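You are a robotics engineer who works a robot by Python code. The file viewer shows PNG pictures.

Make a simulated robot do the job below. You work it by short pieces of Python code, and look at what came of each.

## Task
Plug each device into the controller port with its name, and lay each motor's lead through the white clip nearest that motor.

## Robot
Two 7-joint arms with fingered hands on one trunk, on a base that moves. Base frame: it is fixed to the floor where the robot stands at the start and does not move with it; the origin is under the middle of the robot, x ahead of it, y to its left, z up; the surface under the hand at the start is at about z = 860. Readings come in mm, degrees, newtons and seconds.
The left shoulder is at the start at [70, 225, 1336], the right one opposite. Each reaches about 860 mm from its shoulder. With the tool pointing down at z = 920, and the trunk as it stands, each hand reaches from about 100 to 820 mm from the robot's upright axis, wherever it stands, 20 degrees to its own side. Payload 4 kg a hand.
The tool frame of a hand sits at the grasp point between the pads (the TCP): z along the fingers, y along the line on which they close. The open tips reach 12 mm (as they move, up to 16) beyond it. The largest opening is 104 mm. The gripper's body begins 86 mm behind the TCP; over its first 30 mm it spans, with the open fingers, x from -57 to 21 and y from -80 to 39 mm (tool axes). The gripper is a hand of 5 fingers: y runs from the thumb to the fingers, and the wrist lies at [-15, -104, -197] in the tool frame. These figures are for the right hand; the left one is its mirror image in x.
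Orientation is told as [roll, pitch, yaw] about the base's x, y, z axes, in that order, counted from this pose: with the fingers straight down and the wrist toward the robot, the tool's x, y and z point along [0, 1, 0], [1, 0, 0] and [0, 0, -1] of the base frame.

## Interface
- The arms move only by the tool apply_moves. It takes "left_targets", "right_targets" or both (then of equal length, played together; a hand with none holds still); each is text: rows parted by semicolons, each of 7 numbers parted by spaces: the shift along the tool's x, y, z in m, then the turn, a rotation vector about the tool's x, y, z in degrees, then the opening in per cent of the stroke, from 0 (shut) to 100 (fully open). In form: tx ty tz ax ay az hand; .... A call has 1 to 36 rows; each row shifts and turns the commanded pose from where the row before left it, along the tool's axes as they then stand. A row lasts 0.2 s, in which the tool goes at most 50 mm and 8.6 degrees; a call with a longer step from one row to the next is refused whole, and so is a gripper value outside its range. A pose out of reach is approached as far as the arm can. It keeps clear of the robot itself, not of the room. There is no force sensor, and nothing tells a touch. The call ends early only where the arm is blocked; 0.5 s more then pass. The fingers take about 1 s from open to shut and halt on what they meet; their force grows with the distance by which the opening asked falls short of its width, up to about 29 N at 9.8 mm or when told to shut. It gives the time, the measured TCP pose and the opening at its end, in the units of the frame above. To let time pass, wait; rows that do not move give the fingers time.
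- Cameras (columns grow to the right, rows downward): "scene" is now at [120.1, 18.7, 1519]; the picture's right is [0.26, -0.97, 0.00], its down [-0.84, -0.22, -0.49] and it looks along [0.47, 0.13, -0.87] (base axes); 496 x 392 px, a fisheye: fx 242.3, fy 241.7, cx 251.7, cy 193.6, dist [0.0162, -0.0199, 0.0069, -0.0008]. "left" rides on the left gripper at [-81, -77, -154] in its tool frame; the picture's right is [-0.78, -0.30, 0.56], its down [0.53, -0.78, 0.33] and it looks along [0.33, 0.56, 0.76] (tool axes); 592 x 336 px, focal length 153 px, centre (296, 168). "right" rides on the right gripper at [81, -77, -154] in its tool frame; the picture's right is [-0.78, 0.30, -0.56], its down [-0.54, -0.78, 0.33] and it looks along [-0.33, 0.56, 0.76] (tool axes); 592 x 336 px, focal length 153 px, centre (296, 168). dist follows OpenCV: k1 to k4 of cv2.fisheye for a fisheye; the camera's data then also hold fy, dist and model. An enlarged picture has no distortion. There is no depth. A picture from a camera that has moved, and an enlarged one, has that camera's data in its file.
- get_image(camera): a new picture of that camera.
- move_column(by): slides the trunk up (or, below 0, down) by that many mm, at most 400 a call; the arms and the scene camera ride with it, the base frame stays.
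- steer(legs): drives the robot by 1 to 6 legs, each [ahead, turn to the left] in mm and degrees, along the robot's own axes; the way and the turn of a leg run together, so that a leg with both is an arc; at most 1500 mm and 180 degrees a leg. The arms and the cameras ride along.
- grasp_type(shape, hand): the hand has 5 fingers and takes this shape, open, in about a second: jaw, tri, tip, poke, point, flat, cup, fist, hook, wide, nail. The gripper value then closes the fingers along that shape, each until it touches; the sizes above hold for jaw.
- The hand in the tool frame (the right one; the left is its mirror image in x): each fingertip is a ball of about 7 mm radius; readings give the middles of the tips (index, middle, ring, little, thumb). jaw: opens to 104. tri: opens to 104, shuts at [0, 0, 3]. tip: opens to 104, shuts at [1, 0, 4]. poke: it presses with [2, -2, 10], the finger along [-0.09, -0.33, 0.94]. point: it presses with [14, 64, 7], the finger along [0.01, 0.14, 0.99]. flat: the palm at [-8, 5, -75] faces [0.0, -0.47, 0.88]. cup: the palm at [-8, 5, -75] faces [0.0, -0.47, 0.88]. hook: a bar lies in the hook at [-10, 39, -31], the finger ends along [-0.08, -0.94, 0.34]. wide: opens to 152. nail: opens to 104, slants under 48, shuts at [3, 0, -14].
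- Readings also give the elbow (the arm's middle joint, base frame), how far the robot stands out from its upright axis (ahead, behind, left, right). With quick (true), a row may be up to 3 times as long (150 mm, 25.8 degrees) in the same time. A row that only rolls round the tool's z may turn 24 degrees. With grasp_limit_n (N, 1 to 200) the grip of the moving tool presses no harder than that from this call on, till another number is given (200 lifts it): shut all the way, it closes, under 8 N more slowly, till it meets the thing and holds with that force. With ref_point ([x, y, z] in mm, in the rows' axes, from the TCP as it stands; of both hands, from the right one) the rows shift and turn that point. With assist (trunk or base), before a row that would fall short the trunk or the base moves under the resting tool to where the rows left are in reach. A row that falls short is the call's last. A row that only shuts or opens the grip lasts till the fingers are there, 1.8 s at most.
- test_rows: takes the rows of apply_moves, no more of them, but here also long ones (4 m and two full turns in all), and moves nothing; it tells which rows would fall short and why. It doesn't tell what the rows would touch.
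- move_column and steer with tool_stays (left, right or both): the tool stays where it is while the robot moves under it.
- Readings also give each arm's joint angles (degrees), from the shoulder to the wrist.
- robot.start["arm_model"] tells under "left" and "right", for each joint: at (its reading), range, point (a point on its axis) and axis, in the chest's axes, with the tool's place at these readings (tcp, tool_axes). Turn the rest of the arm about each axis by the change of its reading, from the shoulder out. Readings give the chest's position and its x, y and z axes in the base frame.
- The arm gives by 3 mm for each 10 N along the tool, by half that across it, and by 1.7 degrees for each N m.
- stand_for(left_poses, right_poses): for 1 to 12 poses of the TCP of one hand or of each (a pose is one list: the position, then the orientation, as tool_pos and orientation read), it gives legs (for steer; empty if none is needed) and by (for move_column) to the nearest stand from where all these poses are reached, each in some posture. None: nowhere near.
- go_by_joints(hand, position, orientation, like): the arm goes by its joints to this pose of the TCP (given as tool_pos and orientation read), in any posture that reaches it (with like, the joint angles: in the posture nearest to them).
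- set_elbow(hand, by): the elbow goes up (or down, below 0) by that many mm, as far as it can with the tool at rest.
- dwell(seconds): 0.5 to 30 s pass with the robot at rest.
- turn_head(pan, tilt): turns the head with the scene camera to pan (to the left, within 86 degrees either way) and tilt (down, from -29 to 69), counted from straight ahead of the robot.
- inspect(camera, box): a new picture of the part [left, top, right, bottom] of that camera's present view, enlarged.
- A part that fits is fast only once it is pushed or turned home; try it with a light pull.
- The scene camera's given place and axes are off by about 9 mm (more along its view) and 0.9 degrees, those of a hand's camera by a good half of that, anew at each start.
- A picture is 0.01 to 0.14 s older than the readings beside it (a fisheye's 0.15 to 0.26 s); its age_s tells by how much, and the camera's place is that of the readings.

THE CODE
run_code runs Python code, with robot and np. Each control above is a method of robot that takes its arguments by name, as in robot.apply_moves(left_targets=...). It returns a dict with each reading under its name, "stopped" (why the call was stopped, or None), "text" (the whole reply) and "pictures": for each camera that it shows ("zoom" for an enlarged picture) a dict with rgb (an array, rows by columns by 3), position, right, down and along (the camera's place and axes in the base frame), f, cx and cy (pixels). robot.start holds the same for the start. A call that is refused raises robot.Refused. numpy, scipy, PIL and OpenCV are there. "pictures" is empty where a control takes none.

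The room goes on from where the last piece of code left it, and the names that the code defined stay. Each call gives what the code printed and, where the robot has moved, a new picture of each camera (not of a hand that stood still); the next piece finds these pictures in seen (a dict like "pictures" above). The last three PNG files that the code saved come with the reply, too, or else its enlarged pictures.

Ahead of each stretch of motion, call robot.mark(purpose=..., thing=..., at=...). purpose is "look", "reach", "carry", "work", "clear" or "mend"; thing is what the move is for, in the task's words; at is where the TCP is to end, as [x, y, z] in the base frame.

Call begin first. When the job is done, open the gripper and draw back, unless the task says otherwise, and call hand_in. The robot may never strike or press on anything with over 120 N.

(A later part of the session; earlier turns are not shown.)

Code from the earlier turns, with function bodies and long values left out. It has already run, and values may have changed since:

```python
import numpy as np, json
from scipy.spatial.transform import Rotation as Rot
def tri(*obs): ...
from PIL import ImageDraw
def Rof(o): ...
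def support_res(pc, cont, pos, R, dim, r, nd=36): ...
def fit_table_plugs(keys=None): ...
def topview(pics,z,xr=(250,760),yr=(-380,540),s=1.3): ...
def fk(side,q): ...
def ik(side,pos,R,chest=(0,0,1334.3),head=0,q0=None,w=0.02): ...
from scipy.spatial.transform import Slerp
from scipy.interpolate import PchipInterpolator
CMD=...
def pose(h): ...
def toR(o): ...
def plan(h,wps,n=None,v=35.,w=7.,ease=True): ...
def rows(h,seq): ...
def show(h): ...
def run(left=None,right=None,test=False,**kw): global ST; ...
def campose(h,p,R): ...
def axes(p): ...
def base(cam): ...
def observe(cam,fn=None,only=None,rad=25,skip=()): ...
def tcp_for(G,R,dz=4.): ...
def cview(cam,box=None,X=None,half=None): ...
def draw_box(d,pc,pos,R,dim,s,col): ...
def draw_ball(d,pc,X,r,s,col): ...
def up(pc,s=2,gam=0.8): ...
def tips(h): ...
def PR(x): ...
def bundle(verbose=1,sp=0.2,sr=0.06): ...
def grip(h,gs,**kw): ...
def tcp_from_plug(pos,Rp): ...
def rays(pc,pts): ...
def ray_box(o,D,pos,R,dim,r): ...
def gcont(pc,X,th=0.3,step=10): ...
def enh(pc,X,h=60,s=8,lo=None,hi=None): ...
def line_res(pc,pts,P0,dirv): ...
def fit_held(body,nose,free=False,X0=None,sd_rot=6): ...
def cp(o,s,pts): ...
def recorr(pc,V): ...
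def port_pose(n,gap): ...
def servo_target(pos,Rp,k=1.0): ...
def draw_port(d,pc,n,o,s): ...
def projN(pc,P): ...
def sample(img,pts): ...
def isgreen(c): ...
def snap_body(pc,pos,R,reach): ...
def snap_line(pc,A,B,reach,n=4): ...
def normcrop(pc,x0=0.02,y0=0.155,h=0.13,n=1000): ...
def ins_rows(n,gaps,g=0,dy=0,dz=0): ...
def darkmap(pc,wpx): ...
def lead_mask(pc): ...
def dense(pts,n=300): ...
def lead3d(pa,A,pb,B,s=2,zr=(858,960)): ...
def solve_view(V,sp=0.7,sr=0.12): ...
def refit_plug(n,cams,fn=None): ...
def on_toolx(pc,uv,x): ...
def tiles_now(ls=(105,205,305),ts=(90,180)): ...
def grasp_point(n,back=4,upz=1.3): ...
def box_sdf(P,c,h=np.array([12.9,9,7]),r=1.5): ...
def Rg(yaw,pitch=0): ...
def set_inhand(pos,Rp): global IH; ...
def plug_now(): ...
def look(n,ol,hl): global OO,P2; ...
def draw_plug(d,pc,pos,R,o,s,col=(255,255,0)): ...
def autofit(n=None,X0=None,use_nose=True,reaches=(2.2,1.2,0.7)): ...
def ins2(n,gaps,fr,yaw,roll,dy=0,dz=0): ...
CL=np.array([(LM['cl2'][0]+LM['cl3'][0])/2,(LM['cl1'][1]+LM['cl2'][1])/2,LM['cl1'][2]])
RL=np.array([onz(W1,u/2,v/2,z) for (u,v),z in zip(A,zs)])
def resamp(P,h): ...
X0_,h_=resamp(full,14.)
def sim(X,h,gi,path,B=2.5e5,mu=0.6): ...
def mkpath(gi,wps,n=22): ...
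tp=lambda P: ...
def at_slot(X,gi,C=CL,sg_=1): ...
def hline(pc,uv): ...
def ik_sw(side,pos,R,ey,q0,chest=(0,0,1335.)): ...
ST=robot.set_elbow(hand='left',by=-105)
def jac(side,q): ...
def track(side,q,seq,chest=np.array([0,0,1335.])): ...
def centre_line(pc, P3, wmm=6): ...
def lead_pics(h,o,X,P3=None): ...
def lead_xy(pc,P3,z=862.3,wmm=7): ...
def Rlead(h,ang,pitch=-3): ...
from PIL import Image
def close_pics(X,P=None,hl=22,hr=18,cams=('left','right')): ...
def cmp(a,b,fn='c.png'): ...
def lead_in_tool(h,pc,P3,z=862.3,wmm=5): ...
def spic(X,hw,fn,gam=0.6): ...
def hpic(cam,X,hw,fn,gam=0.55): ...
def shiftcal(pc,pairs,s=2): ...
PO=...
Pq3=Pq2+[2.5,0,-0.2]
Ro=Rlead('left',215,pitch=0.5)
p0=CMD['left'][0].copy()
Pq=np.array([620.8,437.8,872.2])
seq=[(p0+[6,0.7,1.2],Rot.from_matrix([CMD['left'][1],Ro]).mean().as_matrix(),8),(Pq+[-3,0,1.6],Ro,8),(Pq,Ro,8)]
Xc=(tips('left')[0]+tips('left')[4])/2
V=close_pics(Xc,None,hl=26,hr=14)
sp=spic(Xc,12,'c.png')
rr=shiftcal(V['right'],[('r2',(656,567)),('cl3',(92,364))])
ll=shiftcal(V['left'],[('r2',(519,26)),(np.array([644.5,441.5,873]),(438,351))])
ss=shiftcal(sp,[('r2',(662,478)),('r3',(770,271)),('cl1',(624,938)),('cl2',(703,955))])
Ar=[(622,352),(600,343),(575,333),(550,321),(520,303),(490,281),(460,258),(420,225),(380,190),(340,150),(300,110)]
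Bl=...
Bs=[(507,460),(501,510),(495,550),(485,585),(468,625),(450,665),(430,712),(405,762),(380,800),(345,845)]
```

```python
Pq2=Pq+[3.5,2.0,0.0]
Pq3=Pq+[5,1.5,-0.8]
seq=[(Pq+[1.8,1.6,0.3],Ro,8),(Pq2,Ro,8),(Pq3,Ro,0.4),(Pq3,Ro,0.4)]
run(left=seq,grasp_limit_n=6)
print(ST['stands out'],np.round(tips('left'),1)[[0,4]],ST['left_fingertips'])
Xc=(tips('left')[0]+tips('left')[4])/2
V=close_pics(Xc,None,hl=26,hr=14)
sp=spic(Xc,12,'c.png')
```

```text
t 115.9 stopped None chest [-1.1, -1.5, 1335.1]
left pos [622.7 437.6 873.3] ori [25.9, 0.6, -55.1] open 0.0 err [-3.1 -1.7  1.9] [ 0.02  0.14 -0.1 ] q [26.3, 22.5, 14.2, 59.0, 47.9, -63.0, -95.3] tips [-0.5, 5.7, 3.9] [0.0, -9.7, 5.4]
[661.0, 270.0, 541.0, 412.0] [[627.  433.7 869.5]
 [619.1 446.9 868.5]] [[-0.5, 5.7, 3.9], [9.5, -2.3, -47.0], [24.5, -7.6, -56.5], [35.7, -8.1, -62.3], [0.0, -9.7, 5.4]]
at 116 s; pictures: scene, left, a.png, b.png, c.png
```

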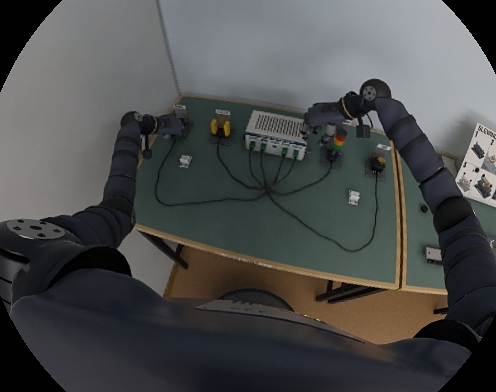

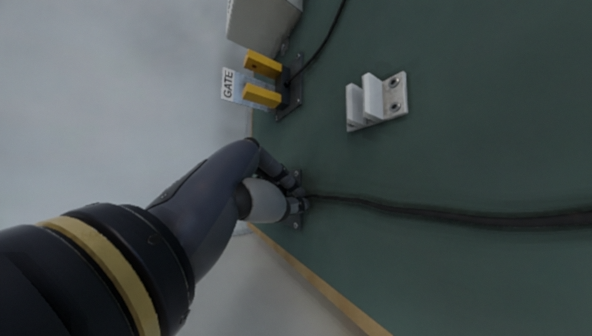

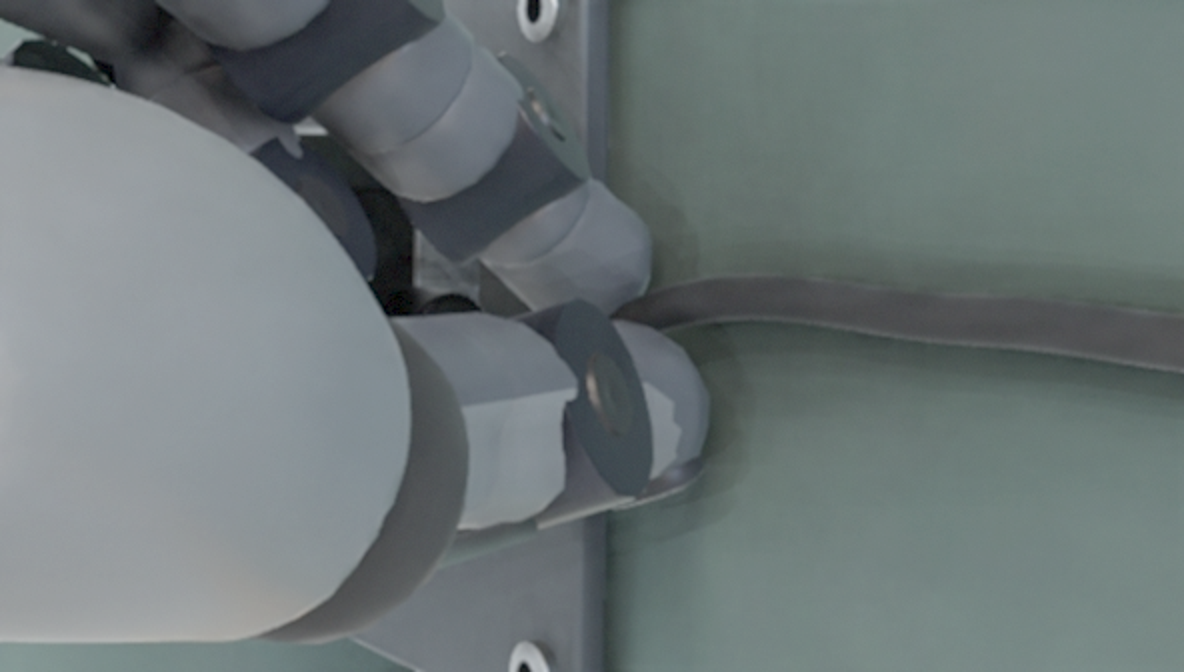

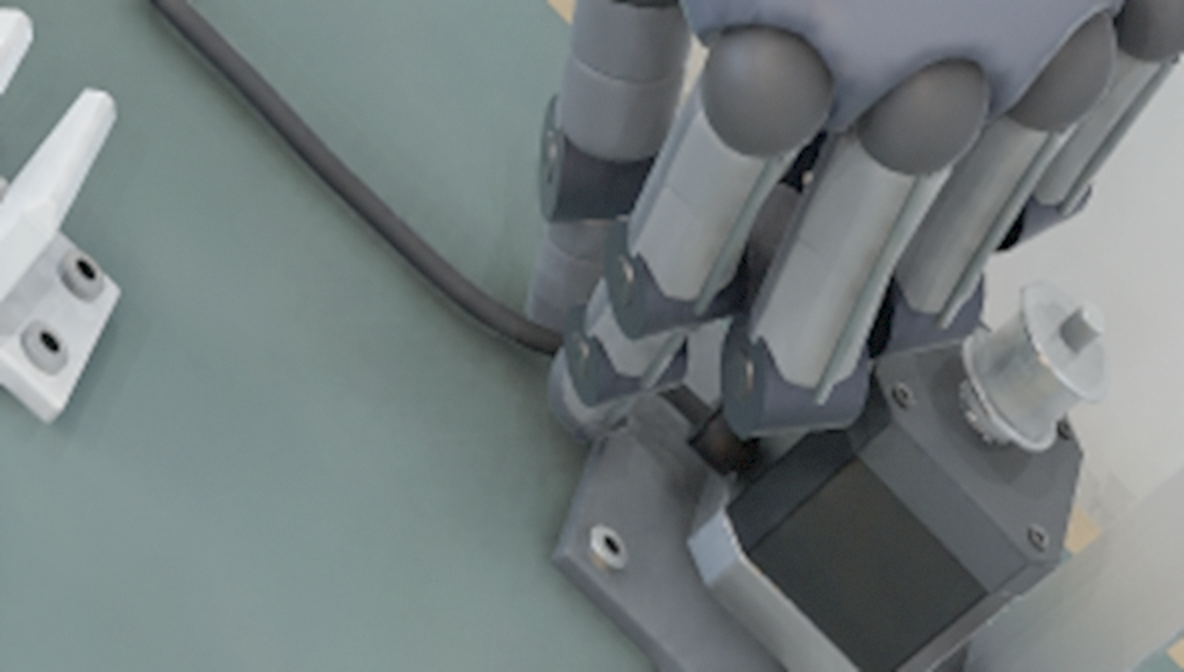

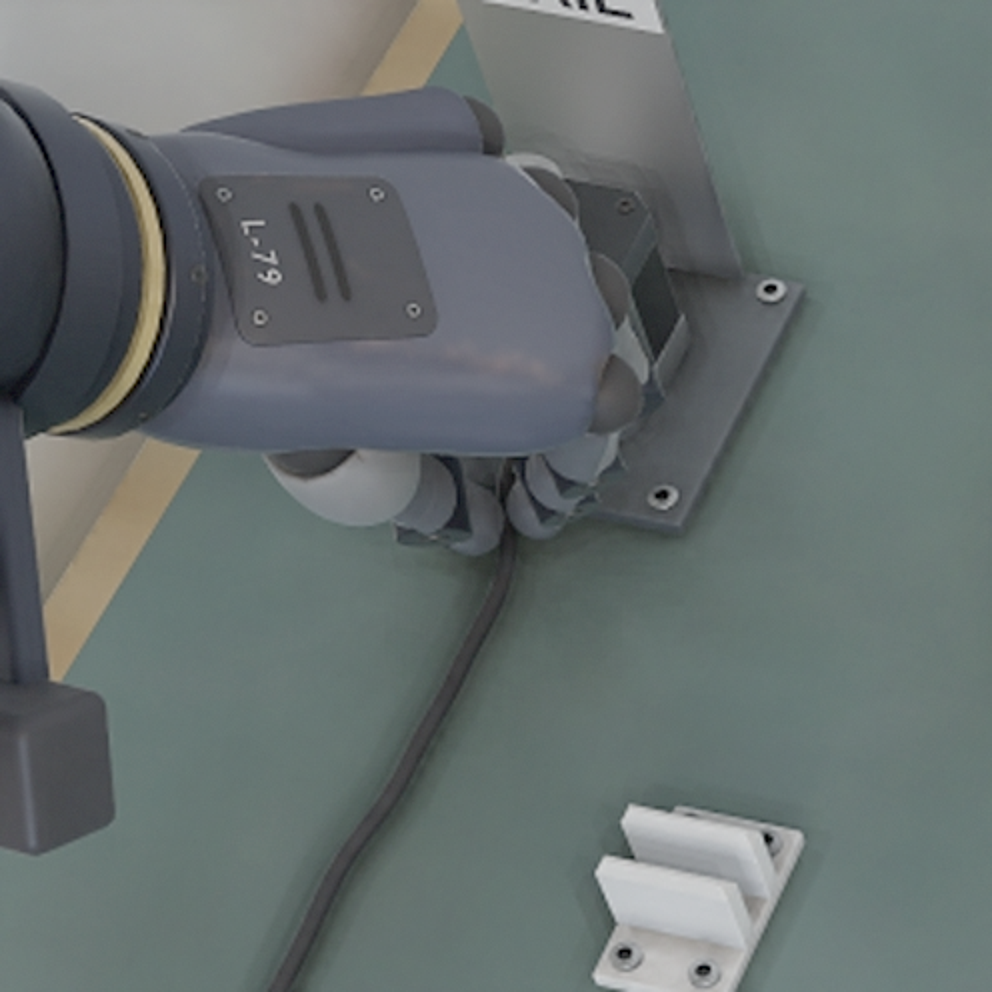

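```python
robot.mark(purpose='work',thing='RAIL motor lead',at=[float(x) for x in Pq3+[-22,-6,0.8]])
seq=[(Pq3+d,Ro,0.4) for d in ([-4,-1.3,0.4],[-10,-2.9,0.6],[-16,-4.5,0.8],[-22,-6,0.8])]
run(left=seq,grasp_limit_n=4)
print(ST['stands out'],np.round(tips('left'),1)[[0,4]],ST['left_fingertips'])
Xc=(tips('left')[0]+tips('left')[4])/2
V=close_pics(Xc,None,hl=26,hr=14)
sp=spic(Xc,12,'c.png')
```

```text
t 117.1 stopped None chest [-0.1, -0.7, 1334.8]
left pos [607.1 433.9 873.3] ori [26.5, 0.2, -54.9] open 0.0 err [3.3 0.6 1.1] [ 0.04 -0.58  0.1 ] q [21.7, 22.3, 15.2, 65.4, 48.3, -63.6, -93.6] tips [-1.1, 7.9, 4.9] [5.0, -3.1, 2.2]
[643.0, 270.0, 537.0, 411.0] [[612.6 428.1 868.4]
 [609.8 439.6 873.6]] [[-1.1, 7.9, 4.9], [9.5, -2.8, -56.2], [25.4, -6.1, -63.1], [36.6, -6.7, -67.6], [5.0, -3.1, 2.2]]
at 117 s; pictures: scene, left, a.png, b.png, c.png
```

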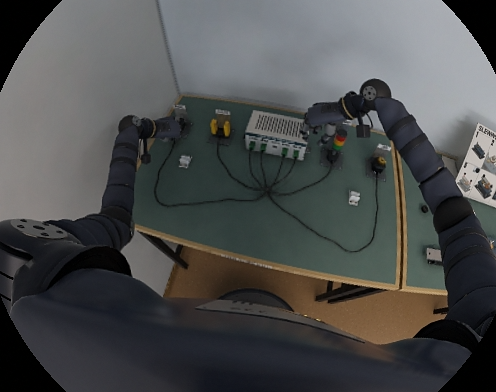

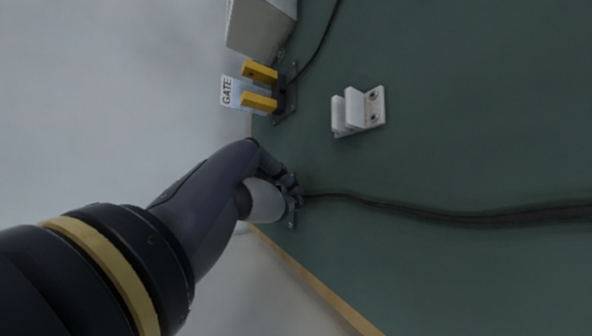

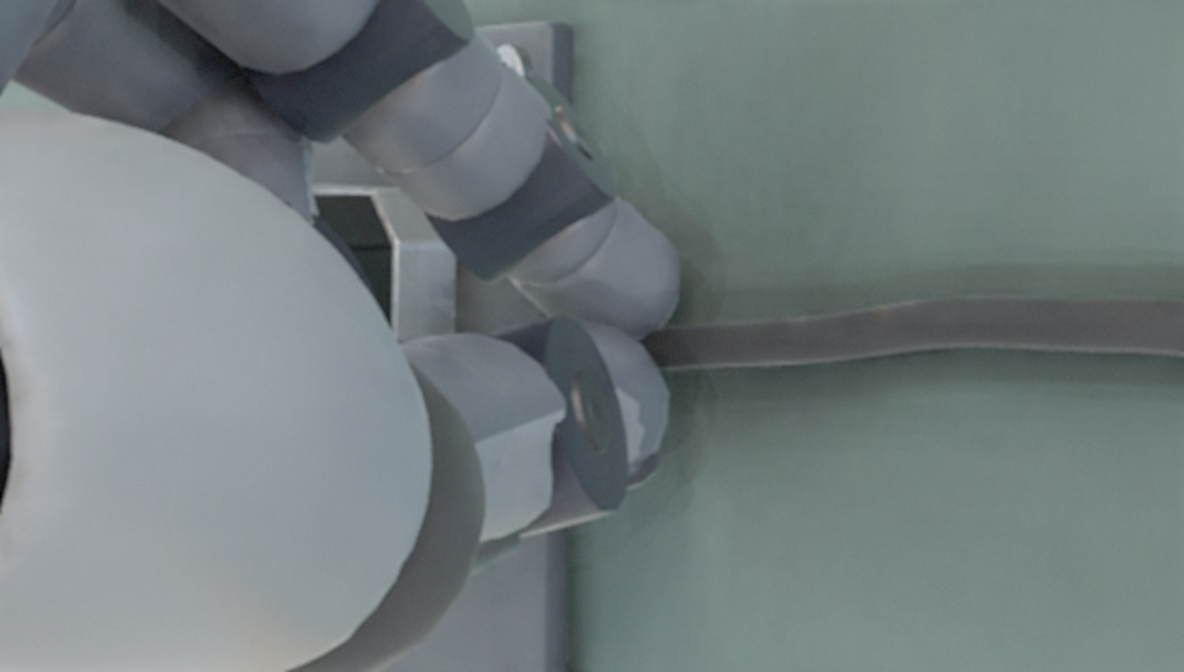

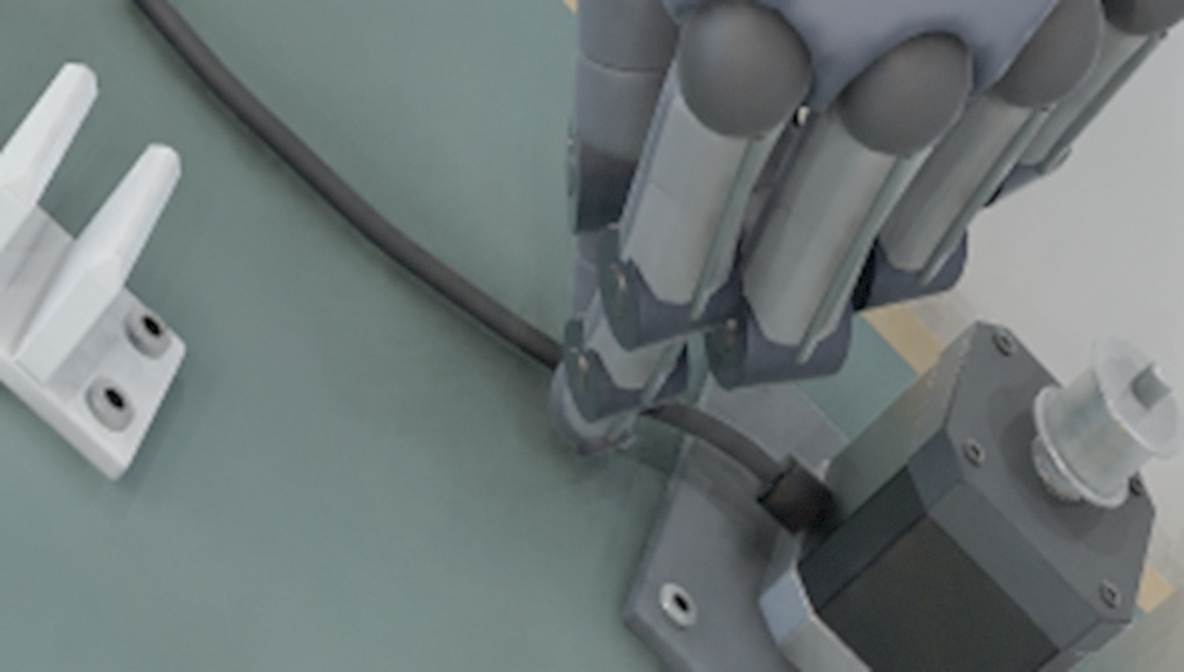

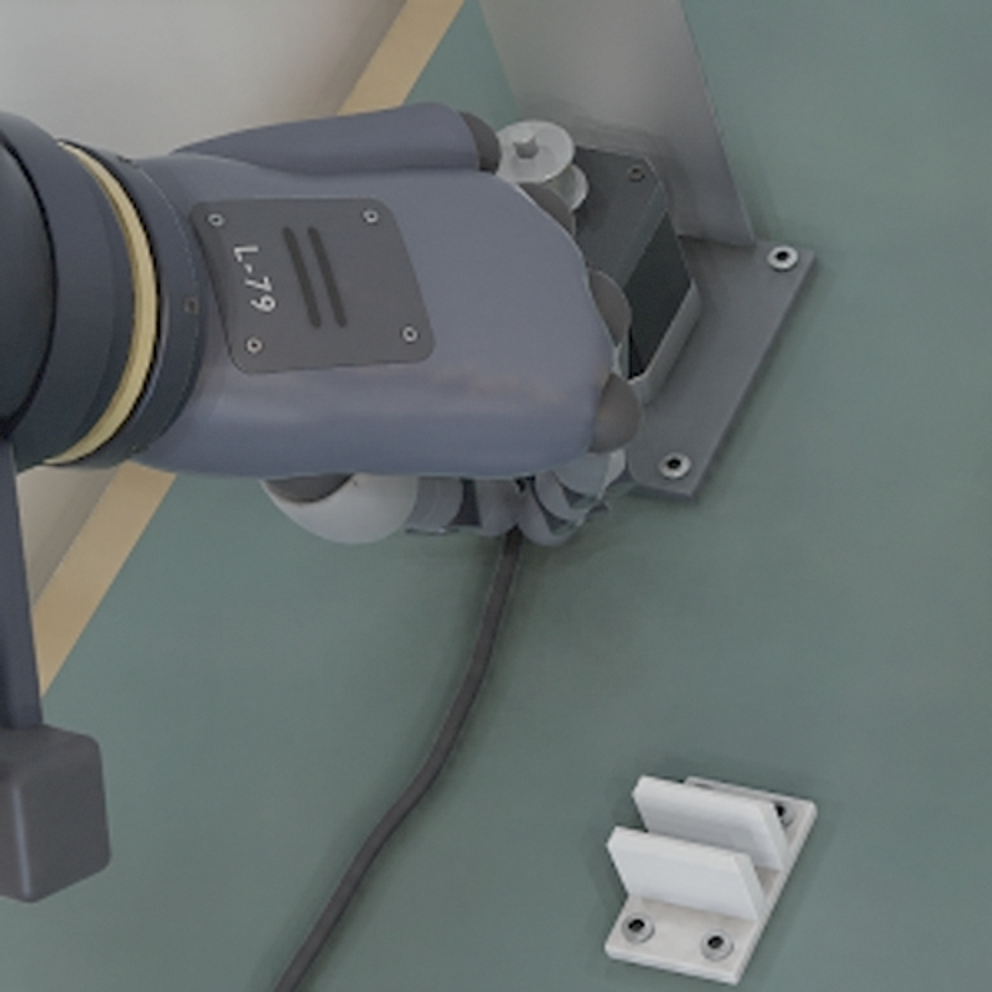

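```python
def showtrack(h,seq,step=1):
    out=track(h,ST[h+'_joint angles'],seq)
    for i,((q,e,w),s) in enumerate(zip(out,seq)):
        if i%step==0 or i==len(seq)-1: print(i,np.round(s[0]),np.round(q),'el',np.round(e),'wr',np.round(w))
    return out
seq=plan('left',[([590,430,905],None,10),([590,430,915],[0,0,0],10),([600,438,905],[0,0,90],10),([627,441,872],[0,0,90],10),([500,420,890],[0,0,110],10),([450,330,900],[0,0,135],10),([537,392,900],[0,0,150],10),([537,392,900],[0,0,172],10)],v=45,w=8,ease=False)
print(len(seq));out=showtrack('left',seq,2)
```

```text
32
0 [590. 430. 906.] [ 19.  23.  16.  75.  47. -69. -86.] el [ 184.  358. 1055.] wr [ 471.  472. 1091.]
2 [590. 430. 911.] [ 19.  20.  19.  78.  39. -69. -70.] el [ 189.  343. 1051.] wr [ 472.  463. 1098.]
4 [590. 430. 914.] [ 21.  17.  21.  79.  31. -70. -54.] el [ 198.  328. 1048.] wr [ 475.  455. 1104.]
6 [590. 430. 915.] [ 23.  14.  24.  79.  23. -71. -39.] el [ 209.  312. 1048.] wr [ 481.  448. 1109.]
8 [590. 430. 915.] [ 24.  10.  26.  80.  13. -72. -24.] el [ 217.  293. 1047.] wr [ 485.  437. 1112.]
10 [590. 430. 915.] [ 24.   5.  27.  83.  -1. -70.  -9.] el [ 221.  264. 1043.] wr [ 487.  408. 1112.]
12 [591. 431. 914.] [ 26.   0.  28.  82. -17. -69.   7.] el [ 231.  237. 1047.] wr [ 498.  382. 1111.]
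14 [592. 433. 913.] [ 29.  -3.  29.  79. -31. -69.  24.] el [ 246.  216. 1055.] wr [ 516.  360. 1110.]
16 [595. 435. 910.] [ 33.  -5.  30.  73. -44. -72.  42.] el [ 266.  206. 1069.] wr [ 541.  343. 1107.]
18 [598. 437. 907.] [ 39.  -5.  32.  64. -54. -77.  60.] el [ 289.  207. 1088.] wr [ 572.  335. 1104.]
20 [625. 441. 872.] [ 47.   0.  32.  40. -59. -74.  79.] el [ 323.  237. 1123.] wr [ 613.  336. 1069.]
22 [526. 427. 886.] [ 33. -10.  34.  72. -61. -87.  76.] el [ 263.  181. 1071.] wr [ 540.  323. 1083.]
24 [470. 380. 896.] [ 29. -18.  35.  83. -68. -96.  85.] el [ 239.  134. 1066.] wr [ 511.  283. 1093.]
26 [451. 331. 900.] [  31.  -24.   37.   83.  -73. -105.   99.] el [ 241.  104. 1080.] wr [ 516.  248. 1097.]
28 [535. 390. 900.] [  51.   -7.   45.   46.  -68. -105.  120.] el [ 333.  201. 1137.] wr [ 616.  323. 1097.]
30 [537. 392. 900.] [  57.   -1.   51.   34.  -66. -108.  137.] el [ 353.  234. 1164.] wr [ 633.  349. 1097.]
31 [537. 392. 900.] [  59.    2.   54.   27.  -64. -109.  147.] el [ 359.  253. 1178.] wr [ 638.  363. 1097.]
at 117 s; pictures: none, as the robot has not moved
```

```python
print(np.round(RL,0).tolist()); print(h_,X0_.shape)
import os;print(os.cpu_count())
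import importlib
for m in ('numba','mujoco','matplotlib','torch','jax'): print(m,importlib.util.find_spec(m) is not None)
import shutil;print(shutil.which('gcc'),shutil.which('cc'))
```

```text
[[639.0, 441.0, 874.0], [607.0, 441.0, 869.0], [580.0, 441.0, 865.0], [544.0, 441.0, 862.0], [516.0, 443.0, 862.0], [491.0, 444.0, 862.0], [469.0, 441.0, 862.0], [444.0, 432.0, 862.0], [420.0, 425.0, 862.0], [400.0, 416.0, 862.0], [379.0, 401.0, 862.0], [366.0, 382.0, 862.0], [362.0, 360.0, 862.0], [365.0, 340.0, 862.0], [376.0, 316.0, 862.0], [386.0, 284.0, 862.0], [394.0, 255.0, 862.0], [407.0, 227.0, 862.0], [418.0, 195.0, 862.0], [432.0, 170.0, 862.0]]
14.093161318714959 (56, 3)
2
numba False
mujoco True
matplotlib False
torch False
jax False
None None
at 117 s; pictures: none, as the robot has not moved
```

```python
import mujoco,time
def resample(P,l):
    P=np.array(P,float);c=np.r_[0,np.cumsum(np.linalg.norm(np.diff(P,axis=0),axis=1))];f=PchipInterpolator(c,P);D=f(np.linspace(0,c[-1],4000))
    out=[D[0]]
    for q in D:
        if np.linalg.norm(q-out[-1])>=l: out.append(out[-1]+(q-out[-1])*l/np.linalg.norm(q-out[-1]))
    return np.array(out)
RAILP=np.array([[644.5,441.5,873],[628,441,872.7],[610,440,868.6],[580,438,863.5],[544,437,862.3]]+[list(x) for x in RL[4:]]+[[450,115,862.3],[490,62,864],[545,40,878],[585,36,900],[600,36,905]],float)
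def build(P,C,B=1e5,mub=0.7,mup=1.0,l=12.,G0=None,R0=None):
    X=resample(P,l);X[:,2]=np.maximum(X[:,2],862.3);n=len(X)-1;rho=0.025;EI=B*1e-9*rho*9.81;k=EI/(l/1e3)
    s=''
    for i in range(n):
        j='' if i==0 else f'<joint type="ball" stiffness="{k}" damping="{k*0.03}" armature="2e-7"/>'
        pos=' '.join(map(str,X[0]/1e3)) if i==0 else f'{l/1e3} 0 0'
        q='quat="0 0 0 1"' if i==0 else ''
        s+=f'<body name="c{i}" pos="{pos}" {q}>{j}<geom type="capsule" fromto="0 0 0 {l/1e3} 0 0" size="0.00225" mass="{rho*l/1e3}" contype="1" conaffinity="2" friction="0.1"/>'
    s+='</body>'*n
    cx,cy=C[0]/1e3,C[1]/1e3;cl=f'<geom type="box" pos="{cx} {cy} 0.86175" size="0.024 0.015 0.00175" class="e"/>'
    for sg in (1,-1):
        cl+=f'<geom type="box" pos="{cx+sg*0.007} {cy} 0.872" size="0.0023 0.015 0.0087" class="e"/><geom type="box" pos="{cx+sg*0.007} {cy} 0.8812" euler="0 45 0" size="0.0017 0.015 0.0017" class="e"/>'
    qq=Rot.from_matrix(R0).as_quat()[[3,0,1,2]];hp=f'pos="{" ".join(map(str,G0/1e3))}" quat="{" ".join(map(str,qq))}"'
    fg=''.join(f'<geom type="capsule" fromto="0 {y/1e3} {z/1e3} 0 {(y+sg*25*np.sin(a))/1e3} {(z-25*np.cos(a))/1e3}" size="{r/1e3}" contype="2" conaffinity="0" friction="{mup}" mass="0.5"/>' for y,z,sg,a,r in ((7.5,0.5,1,0.26,7),(-8.2,-0.5,-1,0.7,8.2)))
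    xml=f'''<mujoco><option timestep="0.001" integrator="implicitfast" cone="elliptic" impratio="10"/><default><geom solref="0.004 1" solimp="0.95 0.99 0.001"/><default class="e"><geom contype="2" conaffinity="0" friction="{mub}"/></default></default>
    <worldbody><geom type="plane" pos="0 0 0.86" size="2 2 1" class="e"/>{cl}{s}<body name="m" mocap="true" {hp}/><body name="h" {hp} gravcomp="1"><freejoint/>{fg}</body><body name="end" mocap="true" pos="{" ".join(map(str,X[-2]/1e3))}"/></worldbody>
    <equality><weld body1="m" body2="h" solref="0.03 1"/><connect site1="s1" site2="s2"/></equality></mujoco>'''
    xml=xml.replace(f'<body name="c{n-1}" pos="{l/1e3} 0 0" >',f'<body name="c{n-1}" pos="{l/1e3} 0 0" ><site name="s1"/>').replace(f'{" ".join(map(str,X[-2]/1e3))}"/>',f'{" ".join(map(str,X[-2]/1e3))}"><site name="s2"/></body>')
    m=mujoco.MjModel.from_xml_string(xml);d=mujoco.MjData(m)
    Rw=Rot.from_euler('z',180,degrees=True).as_matrix()
    for i in range(1,n):
        t=Rw.T@(X[i+1]-X[i]);t/=np.linalg.norm(t);ax=np.cross([1,0,0],t);rv=ax/(np.linalg.norm(ax)+1e-12)*np.arccos(np.clip(t[0],-1,1));r=Rot.from_rotvec(rv)
        d.qpos[4*(i-1):4*i]=r.as_quat()[[3,0,1,2]];Rw=Rw@r.as_matrix()
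    mujoco.mj_forward(m,d);return m,d,n
def nodes(m,d,n): return d.xpos[1:n+1]*1e3
def drive(m,d,seq):
    for G,R in seq:
        p0=d.mocap_pos[0].copy();sl=Slerp([0,1],Rot.from_quat([d.mocap_quat[0][[1,2,3,0]],Rot.from_matrix(R).as_quat()]));Q=sl(np.arange(1,21)/20).as_quat()[:,[3,0,1,2]]
        for k in range(20):
            d.mocap_pos[0]=p0+(G/1e3-p0)*(k+1)/20;d.mocap_quat[0]=Q[k];mujoco.mj_step(m,d,10)
def gpath(W,v=25.,w=7.):
    W=np.array(W,float);c=np.r_[0,np.cumsum(np.maximum(np.linalg.norm(np.diff(W[:,:3],axis=0),axis=1)/v,np.abs(np.diff(W[:,3]))/w)+0.2)];n=int(np.ceil(c[-1]))
    return [(q[:3],Rof([0,0,q[3]])) for q in PchipInterpolator(c,W)(np.linspace(0,c[-1],n+1)[1:])]
def slot_off(X,C,sg=1):
    Y=dense(X,1500);Y=Y[np.hypot(Y[:,0]-C[0],Y[:,1]-C[1])<60];out=[]
    for y in (15,0,-15):
        if not len(Y): return None
        i=np.abs(Y[:,1]-(C[1]+y*sg)).argmin();out.append((float(round(Y[i,0]-C[0],1)),int(round(Y[i,2]))))
    return out
def plot(Xs,C,fn='a.png',box=(330,660,0,470)):
    k=2.;im=Image.new('RGB',(int((box[3]-box[2])*k),int((box[1]-box[0])*k)),(255,255,255));d=ImageDraw.Draw(im);f=lambda p:((box[3]-p[1])*k,(box[1]-p[0])*k)
    for sg in (1,-1): d.line([f((C[0]+7*sg,C[1]-15)),f((C[0]+7*sg,C[1]+15))],fill=(0,0,0),width=8)
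    cols=[(255,0,0),(0,150,0),(0,0,255),(200,150,0),(200,0,200),(0,170,170),(120,120,120),(0,0,0)]
    for i,X in enumerate(Xs): d.line([f(p) for p in X],fill=cols[i%8],width=2)
    im.save(fn)
t0=time.time()
P0=RAILP.copy();P0[1,2]=874;P0[2,2]=877;P0[3,2]=870
m,d,n=build(P0,CL,G0=np.array([612,440,868.5]),R0=Rof([0,0,90]))
drive(m,d,[(np.array([612,440,868.5]),Rof([0,0,90]))]*2);Xs=[nodes(m,d,n).copy()];print(np.round(Xs[0][:9],1))
drive(m,d,gpath([[612,440,868.5,90],[580,440,878,90],[440,425,885,115]]));Xs.append(nodes(m,d,n).copy())
drive(m,d,gpath([[440,425,885,115],[470,365,900,145],[533,325,900,172]]));Xs.append(nodes(m,d,n).copy());print(slot_off(Xs[-1],CL),time.time()-t0)
plot(Xs,CL)
```

```text
[[644.5 441.5 873. ]
 [632.5 441.5 873. ]
 [620.7 440.6 874.8]
 [608.8 439.6 875.9]
 [596.8 438.9 874.7]
 [585.1 438.4 872.1]
 [573.6 438.5 868.9]
 [561.9 439.  866. ]
 [550.2 439.9 863.8]]
[(1.9, 887), (2.1, 898), (0.7, 906)] 152.8214418888092
at 117 s; pictures: a.png
```

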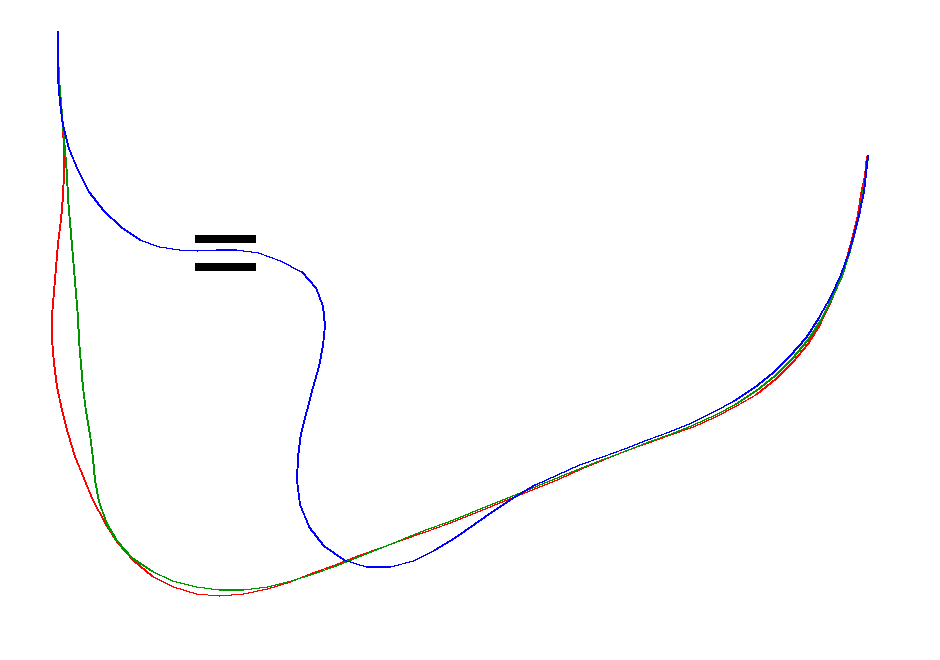

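```python
def drive(m,d,seq):
    k_=int(round(0.2/m.opt.timestep/10))
    for G,R in seq:
        p0=d.mocap_pos[0].copy();sl=Slerp([0,1],Rot.from_quat([d.mocap_quat[0][[1,2,3,0]],Rot.from_matrix(R).as_quat()]));Q=sl(np.arange(1,11)/10).as_quat()[:,[3,0,1,2]]
        for k in range(10):
            d.mocap_pos[0]=p0+(G/1e3-p0)*(k+1)/10;d.mocap_quat[0]=Q[k];mujoco.mj_step(m,d,k_)
def fast(m):
    m.opt.timestep=0.002;m.opt.integrator=0;m.opt.cone=0;m.opt.impratio=3;m.opt.iterations=8;m.opt.ls_iterations=8;m.opt.tolerance=1e-6
def trial(B,mub,mup,paths,P=P0,C=CL,sg=1,G0=(612,440,868.5),y0=90):
    m,d,n=build(P,C,B=B,mub=mub,mup=mup,l=15.,G0=np.array(G0),R0=Rof([0,0,y0]));fast(m)
    drive(m,d,[(np.array(G0),Rof([0,0,y0]))]);Xs=[]
    for W in paths:
        drive(m,d,gpath(W));Xs.append(nodes(m,d,n).copy())
    print(B,mub,mup,[slot_off(X,C,sg) for X in Xs[1:]]);return Xs
paths=[[[612,440,868.5,90],[580,440,878,90],[440,425,885,115]],[[440,425,885,115],[470,365,900,145],[533,325,900,170]],[[533,325,900,170],[533,325,870,170]]]
t0=time.time();res=[]
for pr_ in ((5e4,0.4,1.0),(2e5,1.0,1.3),(1e5,0.7,1.0)):
    res.append(trial(*pr_,paths));print(time.time()-t0)
    if time.time()-t0>100: break
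plot([r[-1] for r in res],CL)
```

```text
50000.0 0.4 1.0 [[(2.5, 880), (1.6, 893), (-0.3, 905)], [(-1.7, 867), (-0.2, 872), (1.2, 878)]]
8.654351711273193
200000.0 1.0 1.3 [[(5.6, 886), (5.3, 895), (3.2, 904)], [(8.6, 886), (8.2, 887), (6.3, 886)]]
24.440937519073486
100000.0 0.7 1.0 [[(5.1, 885), (4.6, 896), (2.2, 905)], [(-0.2, 871), (1.4, 876), (2.1, 880)]]
38.249147176742554
at 117 s; pictures: a.png
```

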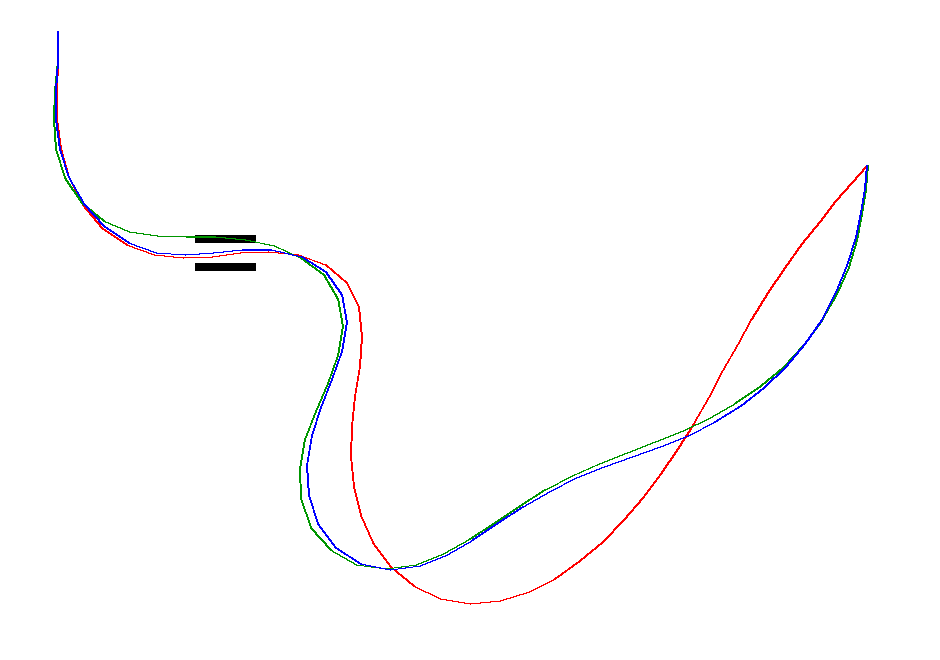

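```python
paths=[[[612,440,868.5,90],[580,440,878,90],[435,425,885,112]],[[435,425,885,112],[470,365,900,138],[530,325,900,155]],[[530,325,900,155],[530,325,870,155]]]
t0=time.time();res=[]
for pr_ in ((5e4,0.4,1.0),(2e5,1.0,1.3),(1e5,0.7,1.0)):
    res.append(trial(*pr_,paths))
plot([r[-1] for r in res],CL)
seq=plan('left',[([590,430,905],None,10),([590,430,915],[0,0,0],10),([600,438,905],[0,0,90],10),([627,441,872],[0,0,90],10),([435,425,889],[0,0,112],10),([470,365,904],[0,0,138],10),([530,325,904],[0,0,160],10),([530,325,874],[0,0,160],10)],v=45,w=8,ease=False)
print(len(seq));out=showtrack('left',seq,2)
run(left=seq[:36],test=True)
```

```text
50000.0 0.4 1.0 [[(-1.1, 884), (-1.6, 895), (-3.4, 904)], [(-0.1, 866), (1.0, 871), (0.8, 877)]]
200000.0 1.0 1.3 [[(2.7, 883), (2.4, 892), (-0.1, 902)], [(1.2, 873), (2.2, 878), (1.7, 881)]]
100000.0 0.7 1.0 [[(4.9, 885), (3.7, 896), (-0.1, 904)], [(0.3, 868), (1.7, 874), (1.4, 879)]]
32
0 [590. 430. 906.] [ 19.  23.  16.  75.  47. -69. -86.] el [ 184.  358. 1055.] wr [ 471.  472. 1091.]
2 [590. 430. 911.] [ 19.  20.  19.  78.  39. -69. -70.] el [ 189.  344. 1051.] wr [ 472.  463. 1098.]
4 [590. 430. 914.] [ 21.  17.  21.  79.  31. -70. -54.] el [ 198.  328. 1048.] wr [ 475.  455. 1104.]
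6 [590. 430. 915.] [ 22.  14.  24.  79.  23. -71. -39.] el [ 209.  312. 1048.] wr [ 481.  449. 1109.]
8 [590. 430. 915.] [ 24.  10.  26.  80.  13. -72. -25.] el [ 217.  293. 1047.] wr [ 485.  438. 1112.]
10 [590. 430. 915.] [ 24.   5.  27.  83.  -1. -70.  -9.] el [ 221.  265. 1043.] wr [ 487.  409. 1112.]
12 [591. 431. 914.] [ 26.   1.  28.  83. -16. -69.   6.] el [ 230.  238. 1046.] wr [ 497.  383. 1111.]
14 [592. 433. 913.] [ 29.  -3.  29.  80. -31. -69.  23.] el [ 245.  217. 1055.] wr [ 515.  360. 1110.]
16 [595. 434. 910.] [ 33.  -5.  30.  74. -44. -72.  41.] el [ 265.  206. 1069.] wr [ 540.  344. 1108.]
18 [598. 437. 907.] [ 38.  -5.  32.  65. -54. -76.  59.] el [ 288.  206. 1087.] wr [ 570.  335. 1104.]
20 [626. 441. 872.] [ 47.   0.  32.  40. -59. -73.  78.] el [ 323.  237. 1123.] wr [ 613.  336. 1069.]
22 [534. 437. 878.] [ 33.  -8.  34.  70. -59. -83.  73.] el [ 263.  189. 1069.] wr [ 539.  331. 1075.]
24 [437. 426. 888.] [ 22. -16.  37.  92. -61. -90.  71.] el [ 207.  147. 1044.] wr [ 460.  323. 1085.]
26 [448. 396. 899.] [ 29. -18.  38.  86. -68. -98.  86.] el [ 237.  136. 1064.] wr [ 497.  303. 1096.]
28 [479. 357. 904.] [  38.  -18.   41.   73.  -72. -106.  105.] el [ 278.  134. 1095.] wr [ 552.  280. 1101.]
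30 [528. 326. 904.] [  51.  -13.   47.   49.  -70. -111.  130.] el [ 331.  164. 1141.] wr [ 619.  272. 1101.]
31 [530. 325. 874.] [  52.  -10.   50.   40.  -68. -107.  138.] el [ 336.  181. 1144.] wr [ 623.  275. 1071.]
every row is in reach
left fingertips at the last pose, as now bent (base frame): [[522.0, 328.0, 867.0], [529.0, 315.0, 928.0], [527.0, 299.0, 935.0], [524.0, 288.0, 940.0], [531.0, 319.0, 870.0]]
at 117 s; pictures: scene, a.png
```

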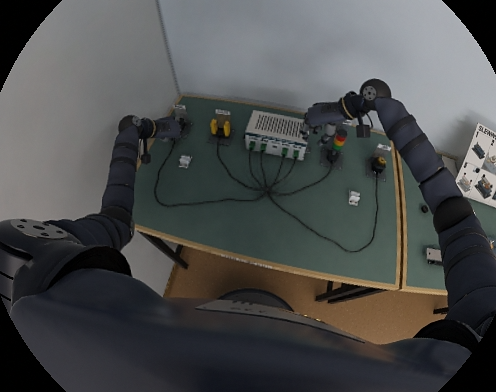

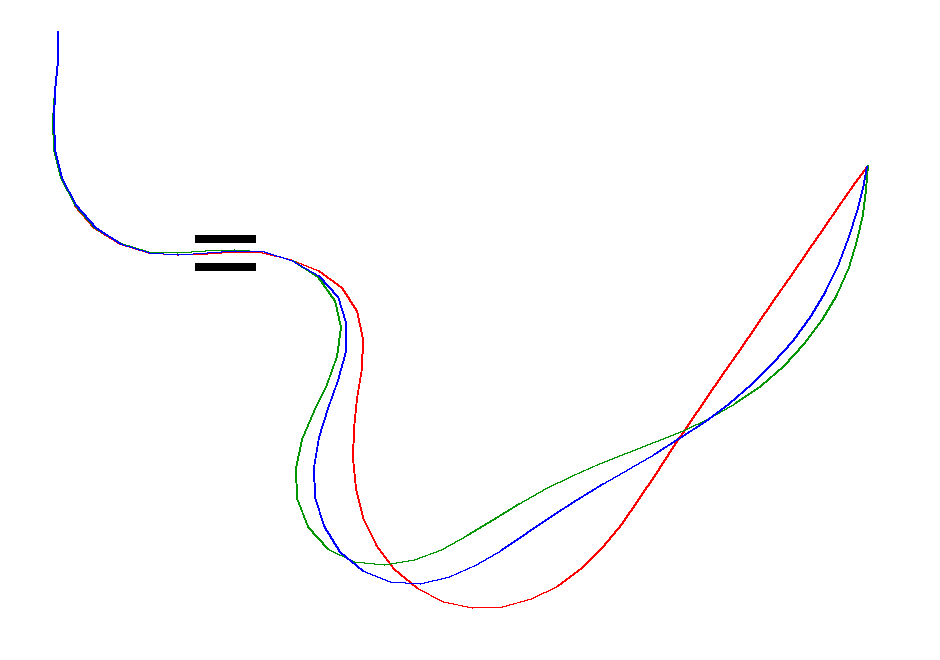

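```python
def Ryp(yaw,pitch=0,roll=0): return Rot.from_euler('ZY',[yaw,pitch],degrees=True).as_matrix()@Rof([roll,0,0])
Rr=Ryp(90,3.5)
Gr=np.array([626.3,441.0,868.4]);Pr=tcp_for(Gr,Rr,3.6)
p0=CMD['left'][0].copy()
seq=plan('left',[(p0+[-2,0,10],Ryp(-52,0.5,25),8.5),([596,430,905],Ryp(-20,1,12),8.5),([598,434,912],Ryp(30,2,2),8.5),([616,440,903],Ryp(80,3.5),8.5),(Pr+[-0.5,0,14],Rr,8.5)],v=30,w=8.2,ease=False,n=22)
out=showtrack('left',seq,3);print(max(w[1] for q,e,w in out),max(e[1] for q,e,w in out))
R_=[CMD['left'][1]]+[s[1] for s in seq];print(max(np.degrees(Rot.from_matrix(a.T@b).magnitude()) for a,b in zip(R_,R_[1:])))
run(left=seq,test=True)
```

```text
0 [601. 433. 887.] [ 21.  21.  16.  70.  43. -65. -83.] el [ 196.  351. 1057.] wr [ 483.  468. 1074.]
3 [597. 431. 902.] [ 22.  18.  18.  76.  30. -68. -59.] el [ 202.  331. 1051.] wr [ 486.  448. 1096.]
6 [596. 430. 907.] [ 23.  13.  21.  78.  17. -69. -39.] el [ 212.  306. 1048.] wr [ 491.  430. 1105.]
9 [597. 432. 911.] [ 25.   8.  24.  80.   2. -69. -19.] el [ 223.  277. 1047.] wr [ 496.  410. 1109.]
12 [598. 434. 912.] [ 28.   3.  28.  79. -13. -70.  -0.] el [ 240.  250. 1053.] wr [ 509.  393. 1113.]
15 [602. 436. 911.] [ 32.  -1.  29.  75. -30. -70.  21.] el [ 259.  228. 1064.] wr [ 531.  370. 1112.]
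18 [610. 439. 907.] [ 38.  -3.  31.  66. -44. -73.  44.] el [ 286.  221. 1085.] wr [ 565.  356. 1109.]
21 [626. 441. 886.] [ 47.   0.  32.  45. -55. -76.  72.] el [ 322.  238. 1122.] wr [ 611.  349. 1089.]
467.9658669035848 350.65333980325715
6.779736067575536
every row is in reach
left fingertips at the last pose, as now bent (base frame): [[627.0, 448.0, 878.0], [617.0, 441.0, 939.0], [601.0, 438.0, 947.0], [590.0, 438.0, 952.0], [621.0, 437.0, 882.0]]
at 117 s; pictures: scene
```

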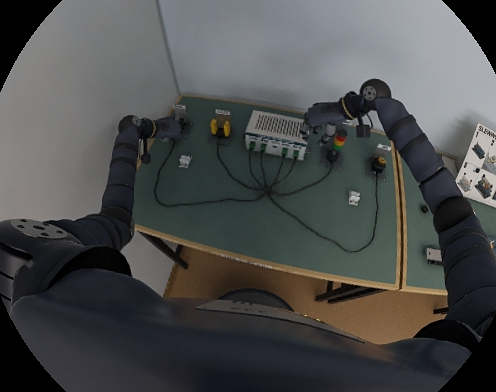

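```python
seq=plan('left',[(p0+[-2,0,10],Ryp(-52,0.5,25),8.5),([596,430,905],Ryp(-20,1,12),8.5),([598,434,912],Ryp(30,2,2),8.5),([616,440,903],Ryp(80,3.5),8.5),(Pr+[-0.5,0,14],Rr,8.5)],v=20,w=8.2,ease=True,n=23)
seq=[(a,b,8.5) for a,b,c in seq]
R_=[CMD['left'][1]]+[s[1] for s in seq];mx=max(np.degrees(Rot.from_matrix(a.T@b).magnitude()) for a,b in zip(R_,R_[1:]));print(mx)
robot.mark(purpose='mend',thing='RAIL motor lead',at=[float(x) for x in Pr])
run(left=seq,grasp_limit_n=1.5)
print(ST['stands out'],ST['left_elbow'],np.round(tips('left'),1)[[0,4]],ST['left_fingertips'])
Xc=(tips('left')[0]+tips('left')[4])/2
V=close_pics(Xc-[0,0,5],PO,hl=26,hr=14)
sp=spic(Xc-[0,0,5],12,'c.png')
```

```text
7.832220992326811
t 122.2 stopped None chest [1.2, 0.3, 1335.3]
left pos [627.2 441.5 883.4] ori [0.3, 3.6, 90.2] open 7.4 err [ 1.4  0.3 -2.6] [-0.1   0.3   0.18] q [43.6, 10.5, 5.6, 44.2, -29.2, -82.9, 81.3] tips [-0.5, 10.7, 3.7] [0.3, -12.6, 3.1]
[654.0, 270.0, 489.0, 411.0] [310.5, 289.2, 1114.1] [[627.6 451.9 879. ]
 [626.9 428.7 881.1]] [[-0.5, 10.7, 3.7], [9.5, -2.0, -47.5], [24.5, -7.2, -56.6], [36.9, -8.4, -61.7], [0.3, -12.6, 3.1]]
at 122 s; pictures: scene, left, a.png, b.png, c.png
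```

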